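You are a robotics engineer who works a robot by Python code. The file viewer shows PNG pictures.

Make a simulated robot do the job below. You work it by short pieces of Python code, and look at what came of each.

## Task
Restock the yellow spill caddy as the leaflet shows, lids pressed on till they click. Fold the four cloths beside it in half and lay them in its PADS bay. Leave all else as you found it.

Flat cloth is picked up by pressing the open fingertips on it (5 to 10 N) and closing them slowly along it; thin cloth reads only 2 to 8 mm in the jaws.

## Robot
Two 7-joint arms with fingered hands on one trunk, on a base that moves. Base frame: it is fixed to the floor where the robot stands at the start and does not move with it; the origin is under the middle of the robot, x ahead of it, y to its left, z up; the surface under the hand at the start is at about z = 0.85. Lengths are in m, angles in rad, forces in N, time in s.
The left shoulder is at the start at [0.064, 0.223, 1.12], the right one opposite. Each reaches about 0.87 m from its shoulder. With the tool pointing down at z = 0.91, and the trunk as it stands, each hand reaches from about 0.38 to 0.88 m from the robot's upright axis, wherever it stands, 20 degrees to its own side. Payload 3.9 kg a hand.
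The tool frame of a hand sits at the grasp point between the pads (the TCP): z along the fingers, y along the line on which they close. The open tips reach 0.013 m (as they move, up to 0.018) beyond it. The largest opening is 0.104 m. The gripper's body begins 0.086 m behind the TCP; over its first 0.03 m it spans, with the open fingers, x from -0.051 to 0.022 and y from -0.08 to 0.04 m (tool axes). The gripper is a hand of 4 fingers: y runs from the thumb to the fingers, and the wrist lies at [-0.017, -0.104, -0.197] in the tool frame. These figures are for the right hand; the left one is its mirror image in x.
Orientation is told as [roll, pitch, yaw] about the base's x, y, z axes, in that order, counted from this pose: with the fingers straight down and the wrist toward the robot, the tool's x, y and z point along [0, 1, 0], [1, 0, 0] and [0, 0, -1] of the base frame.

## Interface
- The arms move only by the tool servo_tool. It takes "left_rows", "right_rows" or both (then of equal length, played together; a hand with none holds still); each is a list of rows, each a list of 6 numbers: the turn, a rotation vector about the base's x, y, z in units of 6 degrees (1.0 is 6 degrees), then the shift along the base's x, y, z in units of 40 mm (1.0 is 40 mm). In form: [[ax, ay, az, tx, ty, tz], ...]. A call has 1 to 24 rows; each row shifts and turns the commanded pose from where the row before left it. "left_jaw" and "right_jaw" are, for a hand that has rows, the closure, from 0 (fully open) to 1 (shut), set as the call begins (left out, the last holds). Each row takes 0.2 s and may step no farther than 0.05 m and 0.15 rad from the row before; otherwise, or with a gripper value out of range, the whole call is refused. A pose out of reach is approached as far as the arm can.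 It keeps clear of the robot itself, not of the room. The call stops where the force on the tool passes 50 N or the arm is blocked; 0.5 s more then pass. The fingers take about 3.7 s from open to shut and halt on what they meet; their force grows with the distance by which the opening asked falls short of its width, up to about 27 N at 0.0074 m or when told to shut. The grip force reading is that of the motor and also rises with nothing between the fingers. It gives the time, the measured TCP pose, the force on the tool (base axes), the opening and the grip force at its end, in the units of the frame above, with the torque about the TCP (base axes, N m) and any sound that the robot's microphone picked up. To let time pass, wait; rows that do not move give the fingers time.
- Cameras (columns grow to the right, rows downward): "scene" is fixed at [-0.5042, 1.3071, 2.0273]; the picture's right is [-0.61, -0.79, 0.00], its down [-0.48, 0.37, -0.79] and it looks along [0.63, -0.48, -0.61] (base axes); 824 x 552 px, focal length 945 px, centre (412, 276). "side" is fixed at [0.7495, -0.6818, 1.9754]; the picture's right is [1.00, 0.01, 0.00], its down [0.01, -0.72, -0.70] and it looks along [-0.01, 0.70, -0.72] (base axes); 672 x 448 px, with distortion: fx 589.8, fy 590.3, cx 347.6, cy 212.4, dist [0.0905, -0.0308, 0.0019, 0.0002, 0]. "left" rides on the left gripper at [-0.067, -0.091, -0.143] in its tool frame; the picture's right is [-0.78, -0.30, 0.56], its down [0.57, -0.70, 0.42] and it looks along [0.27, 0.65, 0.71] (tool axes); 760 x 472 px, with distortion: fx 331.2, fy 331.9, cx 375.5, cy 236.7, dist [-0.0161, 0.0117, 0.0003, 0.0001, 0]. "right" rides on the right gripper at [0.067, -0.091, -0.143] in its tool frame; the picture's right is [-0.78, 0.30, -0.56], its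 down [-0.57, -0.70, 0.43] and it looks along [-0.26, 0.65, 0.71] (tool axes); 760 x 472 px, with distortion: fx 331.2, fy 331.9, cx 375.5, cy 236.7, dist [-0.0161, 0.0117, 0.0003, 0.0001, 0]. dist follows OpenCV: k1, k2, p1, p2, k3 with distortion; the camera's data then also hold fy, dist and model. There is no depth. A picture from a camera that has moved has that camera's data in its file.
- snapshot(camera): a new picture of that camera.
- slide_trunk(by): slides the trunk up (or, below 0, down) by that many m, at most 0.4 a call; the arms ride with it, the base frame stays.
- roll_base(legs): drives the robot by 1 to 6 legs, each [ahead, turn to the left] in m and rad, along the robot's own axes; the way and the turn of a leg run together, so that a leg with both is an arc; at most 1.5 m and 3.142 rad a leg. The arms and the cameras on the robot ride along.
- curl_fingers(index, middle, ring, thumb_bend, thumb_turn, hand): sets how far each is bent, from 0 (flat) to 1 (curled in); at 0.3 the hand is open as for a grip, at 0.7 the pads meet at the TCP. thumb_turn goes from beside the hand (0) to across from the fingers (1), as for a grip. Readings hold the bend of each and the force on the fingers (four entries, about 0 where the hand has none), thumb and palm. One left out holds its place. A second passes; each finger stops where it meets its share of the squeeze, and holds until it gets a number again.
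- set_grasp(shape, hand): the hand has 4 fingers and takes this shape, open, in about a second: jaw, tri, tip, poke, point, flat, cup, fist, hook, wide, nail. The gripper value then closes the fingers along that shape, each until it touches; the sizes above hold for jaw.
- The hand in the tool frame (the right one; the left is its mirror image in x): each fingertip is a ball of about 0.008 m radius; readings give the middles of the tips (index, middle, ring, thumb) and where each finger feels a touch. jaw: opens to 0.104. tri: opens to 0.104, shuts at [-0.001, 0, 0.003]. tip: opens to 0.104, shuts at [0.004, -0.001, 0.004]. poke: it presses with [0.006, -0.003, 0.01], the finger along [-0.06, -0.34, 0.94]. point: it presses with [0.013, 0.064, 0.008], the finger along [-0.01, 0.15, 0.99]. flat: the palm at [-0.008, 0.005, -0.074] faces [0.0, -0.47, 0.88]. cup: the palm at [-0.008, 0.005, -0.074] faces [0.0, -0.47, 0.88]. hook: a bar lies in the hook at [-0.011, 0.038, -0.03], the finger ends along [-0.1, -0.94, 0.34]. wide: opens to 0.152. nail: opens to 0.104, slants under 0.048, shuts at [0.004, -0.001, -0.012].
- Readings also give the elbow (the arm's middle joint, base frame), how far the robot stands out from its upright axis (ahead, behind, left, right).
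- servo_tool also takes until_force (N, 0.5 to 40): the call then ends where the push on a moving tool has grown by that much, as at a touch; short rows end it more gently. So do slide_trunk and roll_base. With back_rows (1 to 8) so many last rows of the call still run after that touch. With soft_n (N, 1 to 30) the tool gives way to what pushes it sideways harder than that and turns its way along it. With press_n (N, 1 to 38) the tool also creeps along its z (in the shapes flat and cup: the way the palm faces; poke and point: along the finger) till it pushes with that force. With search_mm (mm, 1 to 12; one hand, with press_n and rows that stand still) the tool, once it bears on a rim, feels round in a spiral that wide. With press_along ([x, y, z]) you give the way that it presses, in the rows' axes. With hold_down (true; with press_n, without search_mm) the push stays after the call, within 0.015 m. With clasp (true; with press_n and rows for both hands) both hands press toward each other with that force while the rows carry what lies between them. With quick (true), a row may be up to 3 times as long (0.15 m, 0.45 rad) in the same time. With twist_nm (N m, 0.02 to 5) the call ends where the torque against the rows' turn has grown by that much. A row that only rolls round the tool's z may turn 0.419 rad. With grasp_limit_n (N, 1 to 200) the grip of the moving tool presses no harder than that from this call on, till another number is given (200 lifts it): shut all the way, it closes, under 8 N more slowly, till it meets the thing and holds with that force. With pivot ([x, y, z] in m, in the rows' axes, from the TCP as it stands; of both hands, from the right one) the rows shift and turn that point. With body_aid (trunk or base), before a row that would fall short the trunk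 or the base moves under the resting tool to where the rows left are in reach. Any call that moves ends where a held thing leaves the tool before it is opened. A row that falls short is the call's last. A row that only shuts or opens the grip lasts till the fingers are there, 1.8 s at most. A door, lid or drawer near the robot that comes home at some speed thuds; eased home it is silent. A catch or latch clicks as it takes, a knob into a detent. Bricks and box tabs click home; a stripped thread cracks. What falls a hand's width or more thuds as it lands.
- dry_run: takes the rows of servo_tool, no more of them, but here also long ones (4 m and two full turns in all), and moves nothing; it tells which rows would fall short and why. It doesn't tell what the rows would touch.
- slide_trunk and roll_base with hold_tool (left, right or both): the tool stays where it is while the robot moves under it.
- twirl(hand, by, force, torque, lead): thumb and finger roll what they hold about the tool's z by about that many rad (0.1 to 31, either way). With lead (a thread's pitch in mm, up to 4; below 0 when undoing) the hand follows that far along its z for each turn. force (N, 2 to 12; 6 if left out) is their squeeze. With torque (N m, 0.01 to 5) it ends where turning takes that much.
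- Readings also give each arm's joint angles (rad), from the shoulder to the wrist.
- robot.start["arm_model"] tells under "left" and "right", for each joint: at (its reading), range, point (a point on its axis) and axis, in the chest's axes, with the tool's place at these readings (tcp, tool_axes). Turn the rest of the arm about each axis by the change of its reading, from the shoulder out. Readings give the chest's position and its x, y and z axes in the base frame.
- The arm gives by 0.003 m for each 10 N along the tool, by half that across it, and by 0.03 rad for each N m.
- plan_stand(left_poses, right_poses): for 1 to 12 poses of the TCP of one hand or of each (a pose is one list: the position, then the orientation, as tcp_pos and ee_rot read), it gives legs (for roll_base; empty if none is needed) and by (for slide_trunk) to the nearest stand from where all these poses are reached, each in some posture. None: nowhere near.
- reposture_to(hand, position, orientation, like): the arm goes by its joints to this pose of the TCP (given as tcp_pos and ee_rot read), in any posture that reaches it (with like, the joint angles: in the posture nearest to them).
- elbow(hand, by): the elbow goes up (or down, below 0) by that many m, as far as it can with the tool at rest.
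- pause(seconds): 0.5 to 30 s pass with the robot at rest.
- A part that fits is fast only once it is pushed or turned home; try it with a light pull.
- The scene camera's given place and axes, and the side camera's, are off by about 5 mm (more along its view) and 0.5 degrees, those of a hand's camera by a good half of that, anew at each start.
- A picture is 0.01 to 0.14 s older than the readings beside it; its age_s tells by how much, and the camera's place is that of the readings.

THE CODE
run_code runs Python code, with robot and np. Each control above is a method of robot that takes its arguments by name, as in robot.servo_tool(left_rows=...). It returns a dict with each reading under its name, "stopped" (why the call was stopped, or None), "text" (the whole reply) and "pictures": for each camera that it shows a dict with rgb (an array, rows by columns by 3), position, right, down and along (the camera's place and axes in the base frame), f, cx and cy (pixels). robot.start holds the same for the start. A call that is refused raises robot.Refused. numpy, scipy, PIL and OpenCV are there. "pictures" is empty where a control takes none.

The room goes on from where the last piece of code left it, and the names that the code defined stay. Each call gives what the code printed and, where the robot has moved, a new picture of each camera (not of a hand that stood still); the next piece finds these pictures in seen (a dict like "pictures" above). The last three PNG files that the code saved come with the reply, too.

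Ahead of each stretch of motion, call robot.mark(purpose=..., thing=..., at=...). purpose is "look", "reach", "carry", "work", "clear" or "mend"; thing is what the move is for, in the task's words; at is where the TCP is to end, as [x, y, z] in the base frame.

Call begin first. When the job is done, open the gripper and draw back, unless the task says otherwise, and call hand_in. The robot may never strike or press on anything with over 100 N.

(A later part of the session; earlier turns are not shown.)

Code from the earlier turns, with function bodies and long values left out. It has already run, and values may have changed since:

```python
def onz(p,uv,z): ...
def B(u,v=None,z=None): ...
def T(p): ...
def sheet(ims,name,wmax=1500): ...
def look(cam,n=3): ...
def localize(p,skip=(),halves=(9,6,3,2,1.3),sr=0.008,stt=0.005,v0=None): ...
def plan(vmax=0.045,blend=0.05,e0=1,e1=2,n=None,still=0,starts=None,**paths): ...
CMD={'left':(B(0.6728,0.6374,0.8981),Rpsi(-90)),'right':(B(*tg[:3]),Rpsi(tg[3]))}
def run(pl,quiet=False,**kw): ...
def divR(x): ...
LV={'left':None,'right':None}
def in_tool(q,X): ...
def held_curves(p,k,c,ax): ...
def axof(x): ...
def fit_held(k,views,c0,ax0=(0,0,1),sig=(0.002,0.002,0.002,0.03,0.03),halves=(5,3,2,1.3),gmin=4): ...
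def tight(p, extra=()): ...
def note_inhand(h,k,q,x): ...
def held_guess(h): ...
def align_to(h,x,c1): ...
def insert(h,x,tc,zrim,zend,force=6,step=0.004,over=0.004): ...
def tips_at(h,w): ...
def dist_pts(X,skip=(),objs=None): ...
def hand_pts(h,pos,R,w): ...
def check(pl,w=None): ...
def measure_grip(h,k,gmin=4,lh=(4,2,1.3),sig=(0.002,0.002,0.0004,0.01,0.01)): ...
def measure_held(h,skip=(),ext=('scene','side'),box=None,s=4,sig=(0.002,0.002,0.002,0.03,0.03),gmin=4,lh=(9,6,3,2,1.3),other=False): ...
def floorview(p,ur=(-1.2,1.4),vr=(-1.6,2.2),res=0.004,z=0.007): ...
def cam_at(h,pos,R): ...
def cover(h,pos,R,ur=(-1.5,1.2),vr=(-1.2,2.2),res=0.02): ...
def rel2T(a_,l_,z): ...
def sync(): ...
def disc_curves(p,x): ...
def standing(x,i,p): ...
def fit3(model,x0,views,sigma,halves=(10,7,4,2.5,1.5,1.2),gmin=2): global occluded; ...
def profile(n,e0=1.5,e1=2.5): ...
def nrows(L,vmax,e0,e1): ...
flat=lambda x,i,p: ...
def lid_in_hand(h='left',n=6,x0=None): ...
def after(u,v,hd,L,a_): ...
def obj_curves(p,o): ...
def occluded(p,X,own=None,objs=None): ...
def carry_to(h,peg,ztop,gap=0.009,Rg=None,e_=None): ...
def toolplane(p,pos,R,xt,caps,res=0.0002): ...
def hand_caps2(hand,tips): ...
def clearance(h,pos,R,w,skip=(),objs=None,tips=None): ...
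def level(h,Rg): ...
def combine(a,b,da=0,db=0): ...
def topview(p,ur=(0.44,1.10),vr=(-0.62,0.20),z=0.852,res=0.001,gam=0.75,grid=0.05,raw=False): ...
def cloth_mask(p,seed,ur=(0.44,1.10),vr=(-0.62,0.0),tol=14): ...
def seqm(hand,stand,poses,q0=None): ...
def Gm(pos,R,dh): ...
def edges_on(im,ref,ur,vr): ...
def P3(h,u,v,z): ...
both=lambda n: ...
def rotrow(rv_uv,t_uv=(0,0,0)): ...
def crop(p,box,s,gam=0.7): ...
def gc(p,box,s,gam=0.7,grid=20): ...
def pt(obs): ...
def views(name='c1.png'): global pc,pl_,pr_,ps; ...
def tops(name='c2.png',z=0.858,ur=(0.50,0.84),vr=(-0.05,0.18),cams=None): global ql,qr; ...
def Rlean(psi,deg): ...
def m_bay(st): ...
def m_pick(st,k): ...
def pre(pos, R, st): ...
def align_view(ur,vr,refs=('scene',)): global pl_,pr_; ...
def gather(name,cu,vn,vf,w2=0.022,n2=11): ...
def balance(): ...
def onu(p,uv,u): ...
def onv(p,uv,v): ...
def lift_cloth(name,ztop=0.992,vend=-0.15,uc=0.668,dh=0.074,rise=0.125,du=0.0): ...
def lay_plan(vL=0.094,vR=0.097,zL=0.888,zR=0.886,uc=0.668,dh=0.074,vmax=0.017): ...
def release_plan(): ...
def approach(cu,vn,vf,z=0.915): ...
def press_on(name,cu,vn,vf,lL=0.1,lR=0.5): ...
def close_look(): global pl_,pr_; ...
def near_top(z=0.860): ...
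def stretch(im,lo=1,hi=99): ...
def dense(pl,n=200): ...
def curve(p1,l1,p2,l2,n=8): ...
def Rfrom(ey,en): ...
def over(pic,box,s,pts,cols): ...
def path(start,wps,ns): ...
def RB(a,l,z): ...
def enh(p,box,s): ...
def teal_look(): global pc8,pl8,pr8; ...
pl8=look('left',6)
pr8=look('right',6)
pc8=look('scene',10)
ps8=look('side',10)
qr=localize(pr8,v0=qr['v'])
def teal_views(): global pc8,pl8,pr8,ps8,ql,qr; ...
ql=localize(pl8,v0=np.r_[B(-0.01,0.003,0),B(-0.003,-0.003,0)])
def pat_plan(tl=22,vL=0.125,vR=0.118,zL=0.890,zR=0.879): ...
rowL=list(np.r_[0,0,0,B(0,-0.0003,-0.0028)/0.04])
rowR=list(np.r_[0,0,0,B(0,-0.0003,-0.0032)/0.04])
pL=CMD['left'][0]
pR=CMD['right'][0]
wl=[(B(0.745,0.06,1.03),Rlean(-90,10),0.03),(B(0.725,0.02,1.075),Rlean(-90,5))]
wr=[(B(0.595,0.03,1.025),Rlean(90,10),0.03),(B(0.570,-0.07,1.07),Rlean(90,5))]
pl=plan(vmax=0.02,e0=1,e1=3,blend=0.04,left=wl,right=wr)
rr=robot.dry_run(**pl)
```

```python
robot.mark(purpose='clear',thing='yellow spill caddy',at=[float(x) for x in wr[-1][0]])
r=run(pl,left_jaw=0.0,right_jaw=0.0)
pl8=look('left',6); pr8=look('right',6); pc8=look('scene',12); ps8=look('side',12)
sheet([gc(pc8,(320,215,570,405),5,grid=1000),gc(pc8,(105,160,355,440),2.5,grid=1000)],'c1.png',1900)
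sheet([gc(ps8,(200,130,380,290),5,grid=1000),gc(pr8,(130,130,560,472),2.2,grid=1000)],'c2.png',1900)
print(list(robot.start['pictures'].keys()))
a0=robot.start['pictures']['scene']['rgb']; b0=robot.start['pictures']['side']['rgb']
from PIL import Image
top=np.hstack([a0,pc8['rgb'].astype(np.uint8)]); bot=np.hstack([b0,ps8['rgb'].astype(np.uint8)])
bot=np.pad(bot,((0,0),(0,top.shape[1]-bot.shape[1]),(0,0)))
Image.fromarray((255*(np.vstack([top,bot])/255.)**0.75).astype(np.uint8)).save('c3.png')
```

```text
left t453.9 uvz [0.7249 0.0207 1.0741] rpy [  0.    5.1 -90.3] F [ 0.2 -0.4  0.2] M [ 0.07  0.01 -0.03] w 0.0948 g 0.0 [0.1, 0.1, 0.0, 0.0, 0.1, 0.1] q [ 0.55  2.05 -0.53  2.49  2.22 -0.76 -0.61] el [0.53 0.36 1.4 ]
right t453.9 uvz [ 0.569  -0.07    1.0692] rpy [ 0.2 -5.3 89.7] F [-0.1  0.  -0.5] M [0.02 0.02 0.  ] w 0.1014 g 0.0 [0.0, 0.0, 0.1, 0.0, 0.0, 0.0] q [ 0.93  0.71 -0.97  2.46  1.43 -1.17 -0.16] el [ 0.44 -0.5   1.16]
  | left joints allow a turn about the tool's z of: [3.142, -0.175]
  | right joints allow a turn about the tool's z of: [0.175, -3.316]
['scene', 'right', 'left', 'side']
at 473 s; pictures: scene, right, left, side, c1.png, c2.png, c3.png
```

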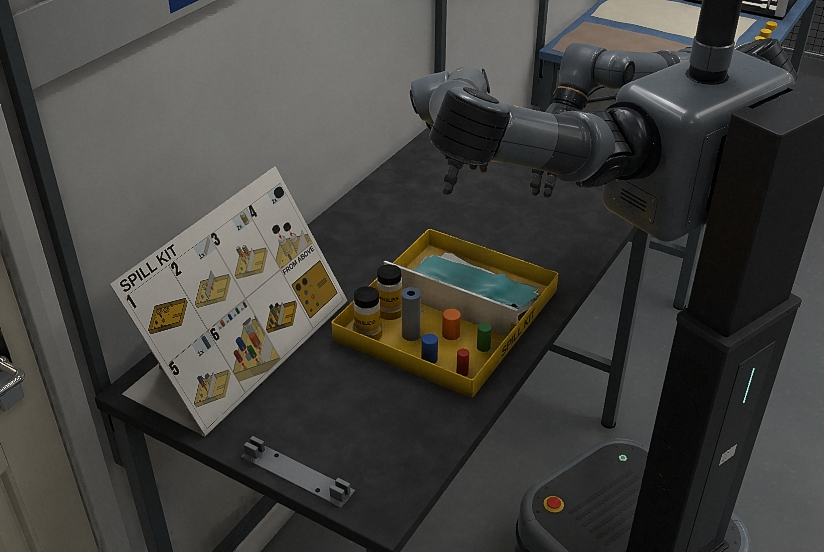

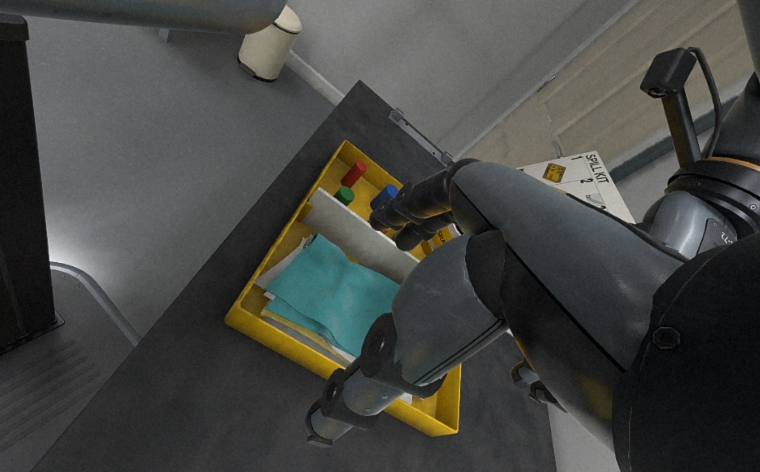

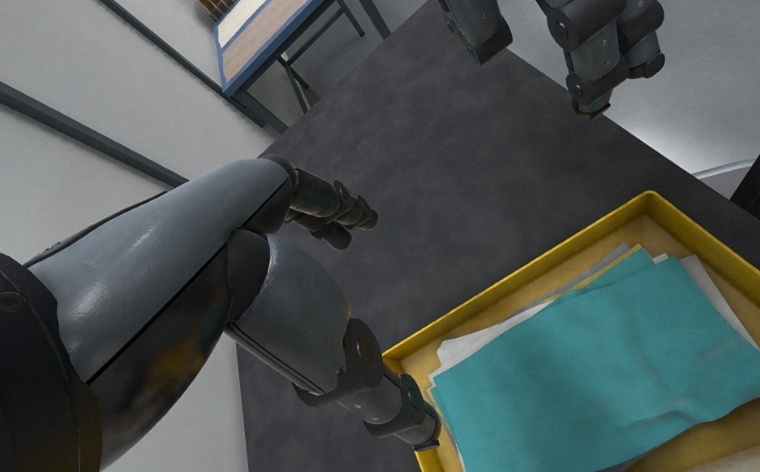

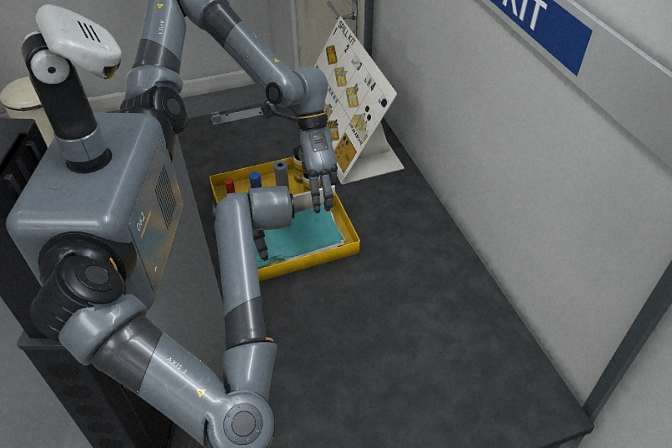

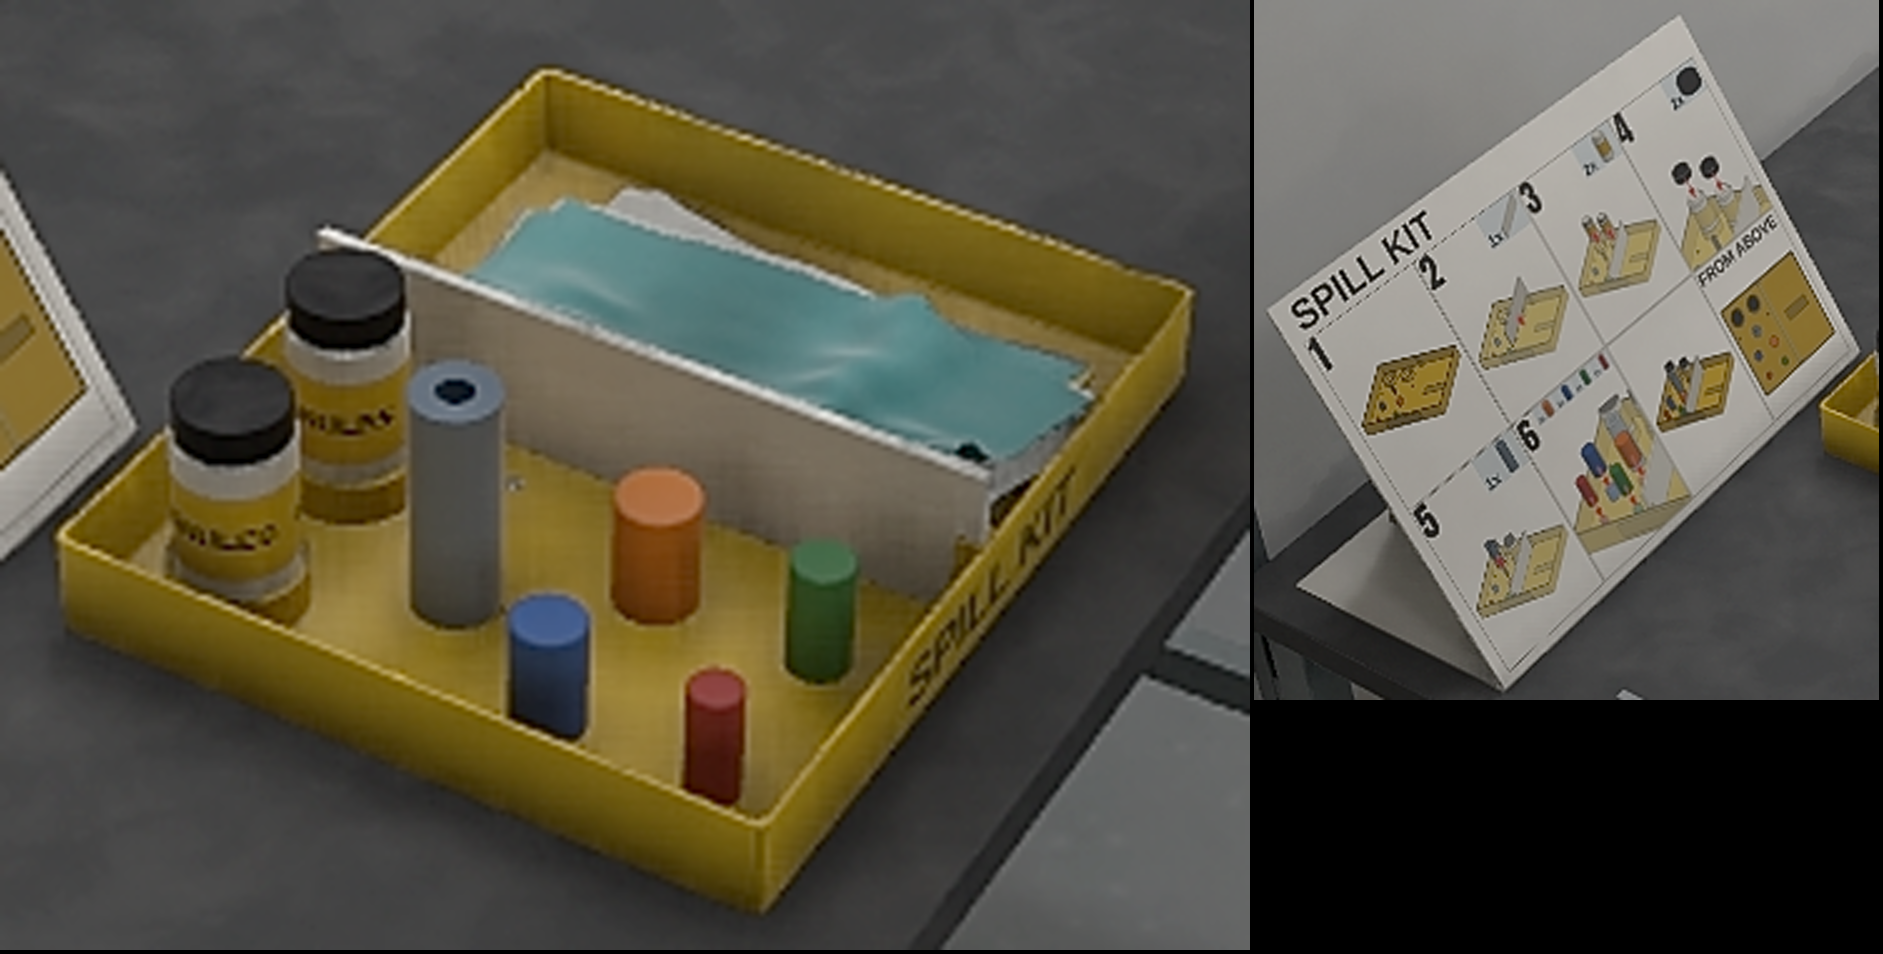

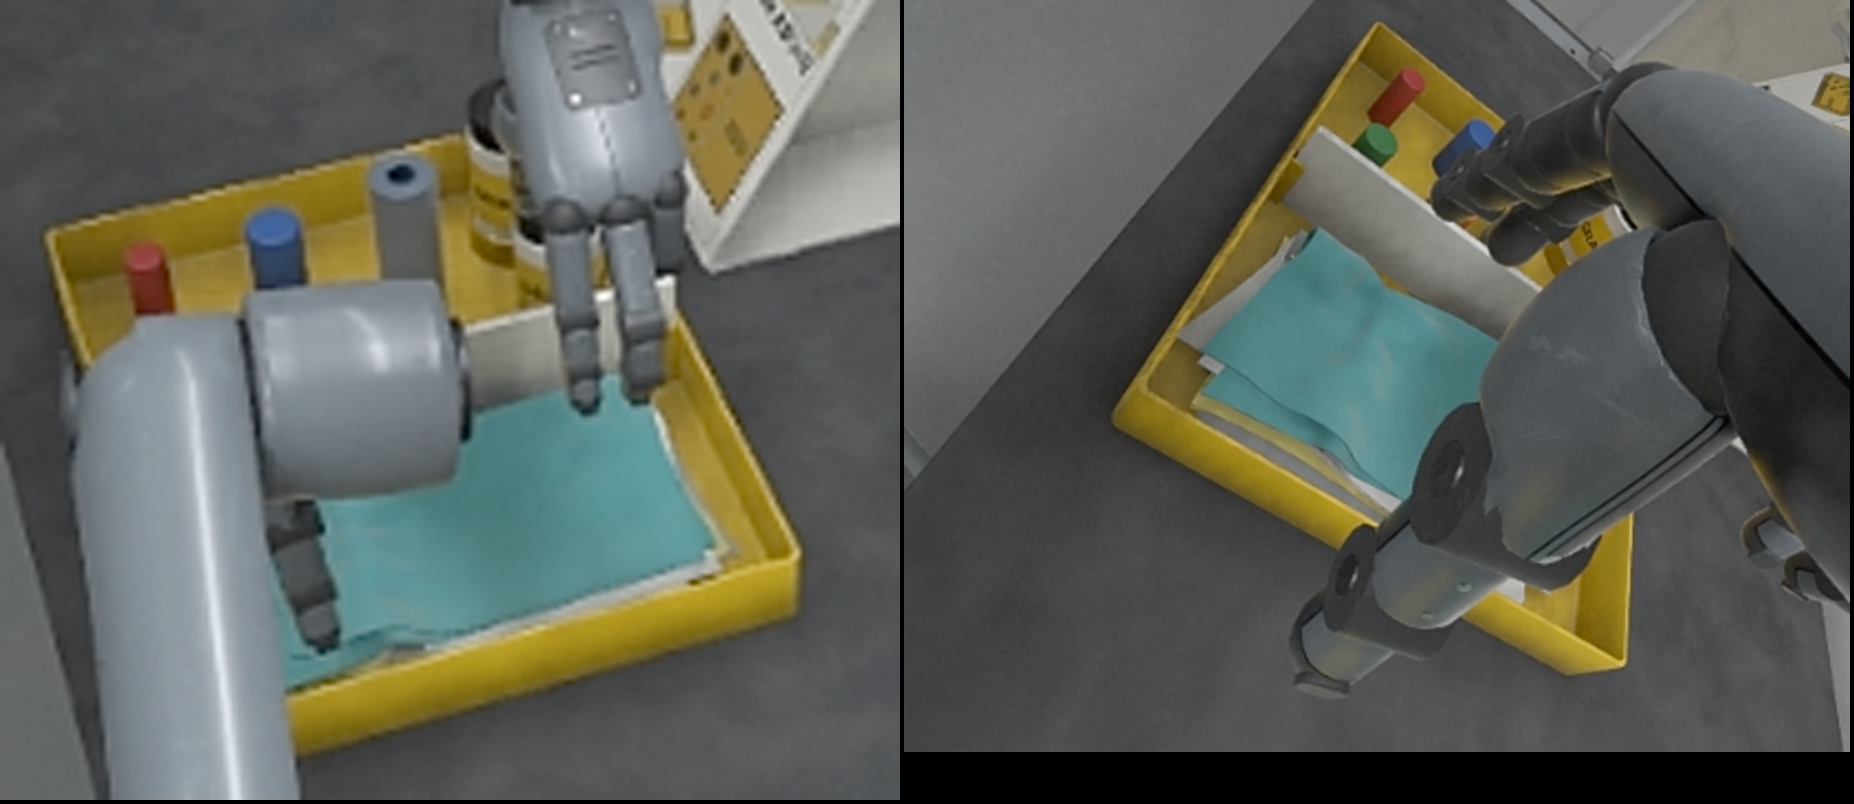

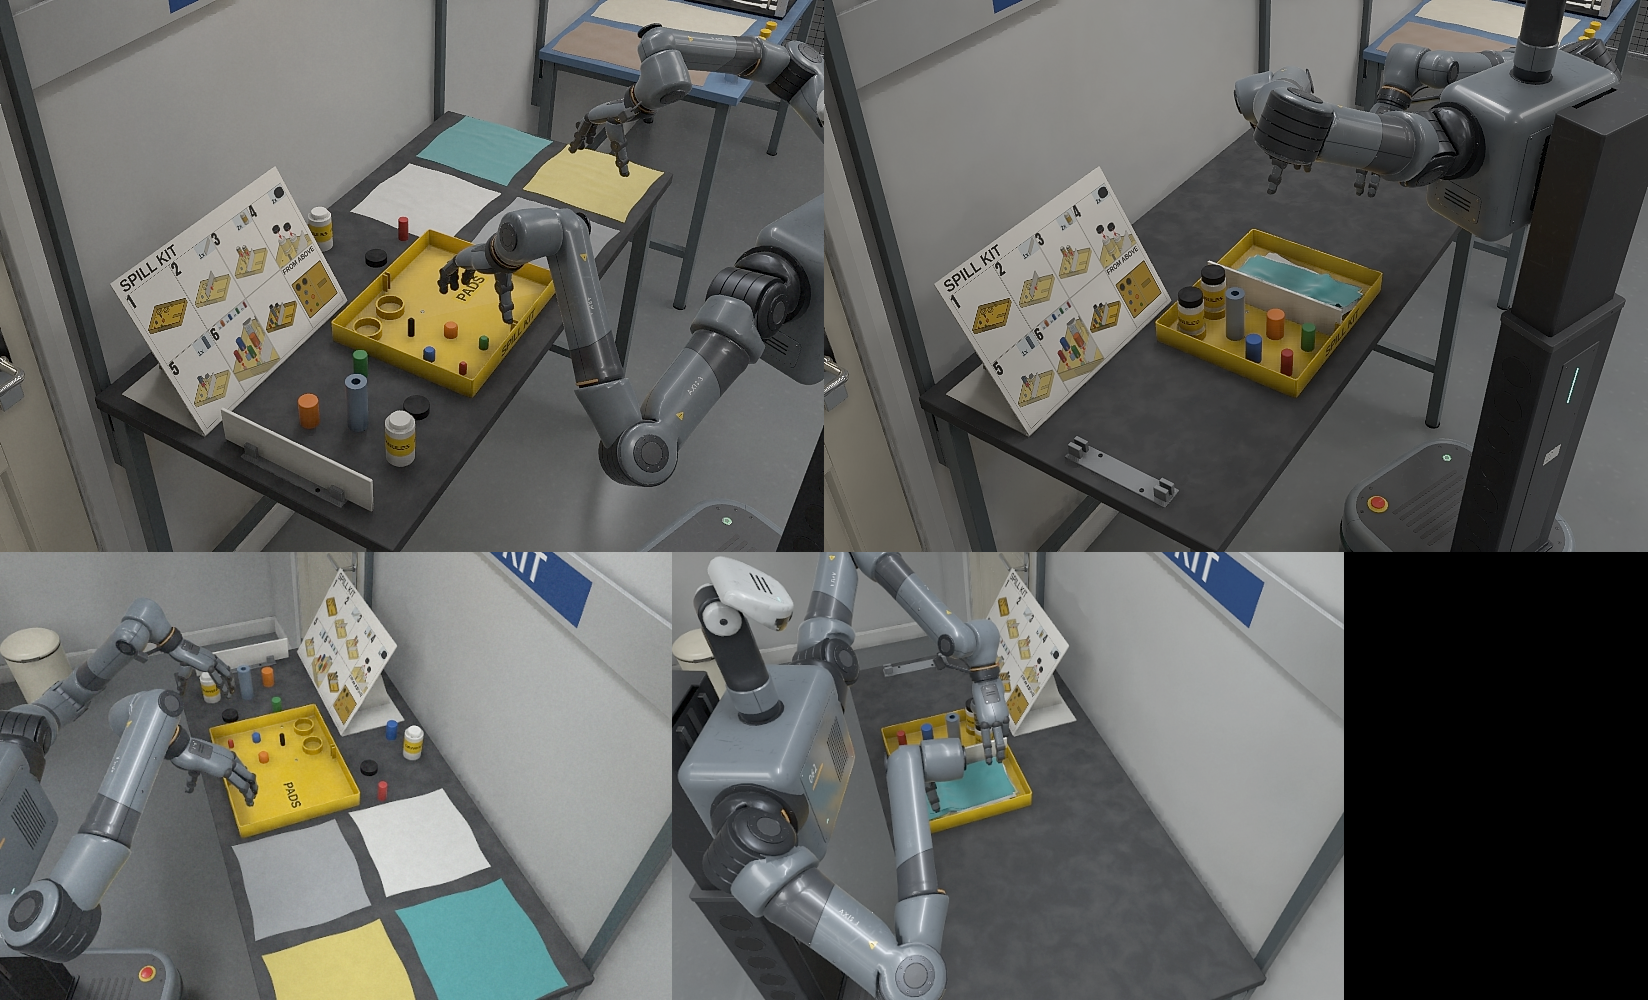

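```python
pl8=look('left',6); pr8=look('right',6)
ql=localize(pl8,v0=LV['left']['v']); qr=localize(pr8,v0=LV['right']['v']); print(ql['q'],qr['q'])
sheet([topview(p_,(0.50,0.84),(-0.05,0.18),z=0.862,res=0.0004,grid=0.02) for p_ in (ql,qr)],'c1.png',1900)
for nm,uv in [('teal near bottom',(641,248)),('teal near top',(675,257)),('teal far top',(432,378)),('teal far bottom',(431,390))]:
    print(nm,T(onz(ql,uv,0.863)))
```

```text
(32, 0.05, 0.97) (202, 0.14, 0.91)
teal near bottom [0.5509 0.0106 0.863 ]
teal near top [0.538  0.0304 0.863 ]
teal far top [0.7845 0.0195 0.863 ]
teal far bottom [0.791  0.0293 0.863 ]
at 481 s; pictures: c1.png
```

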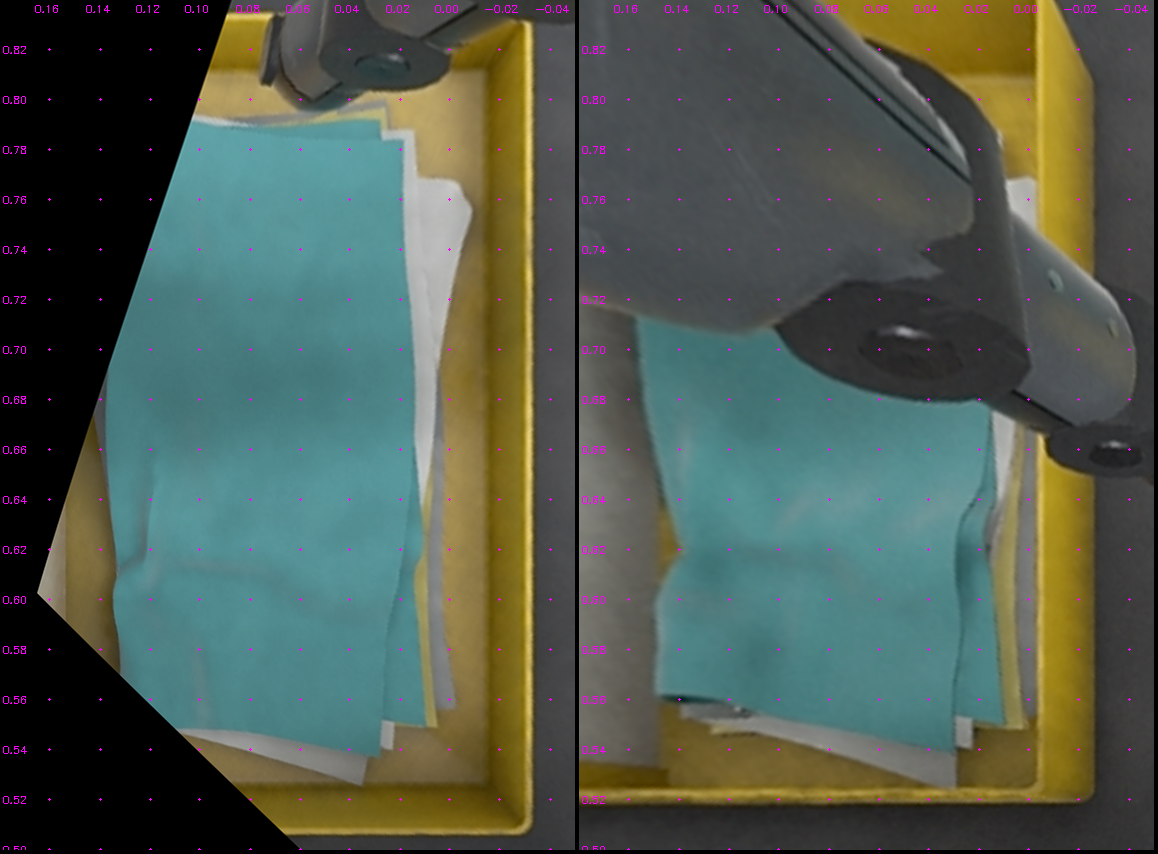

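Request:
hand_in()

```text
Handed in.
```

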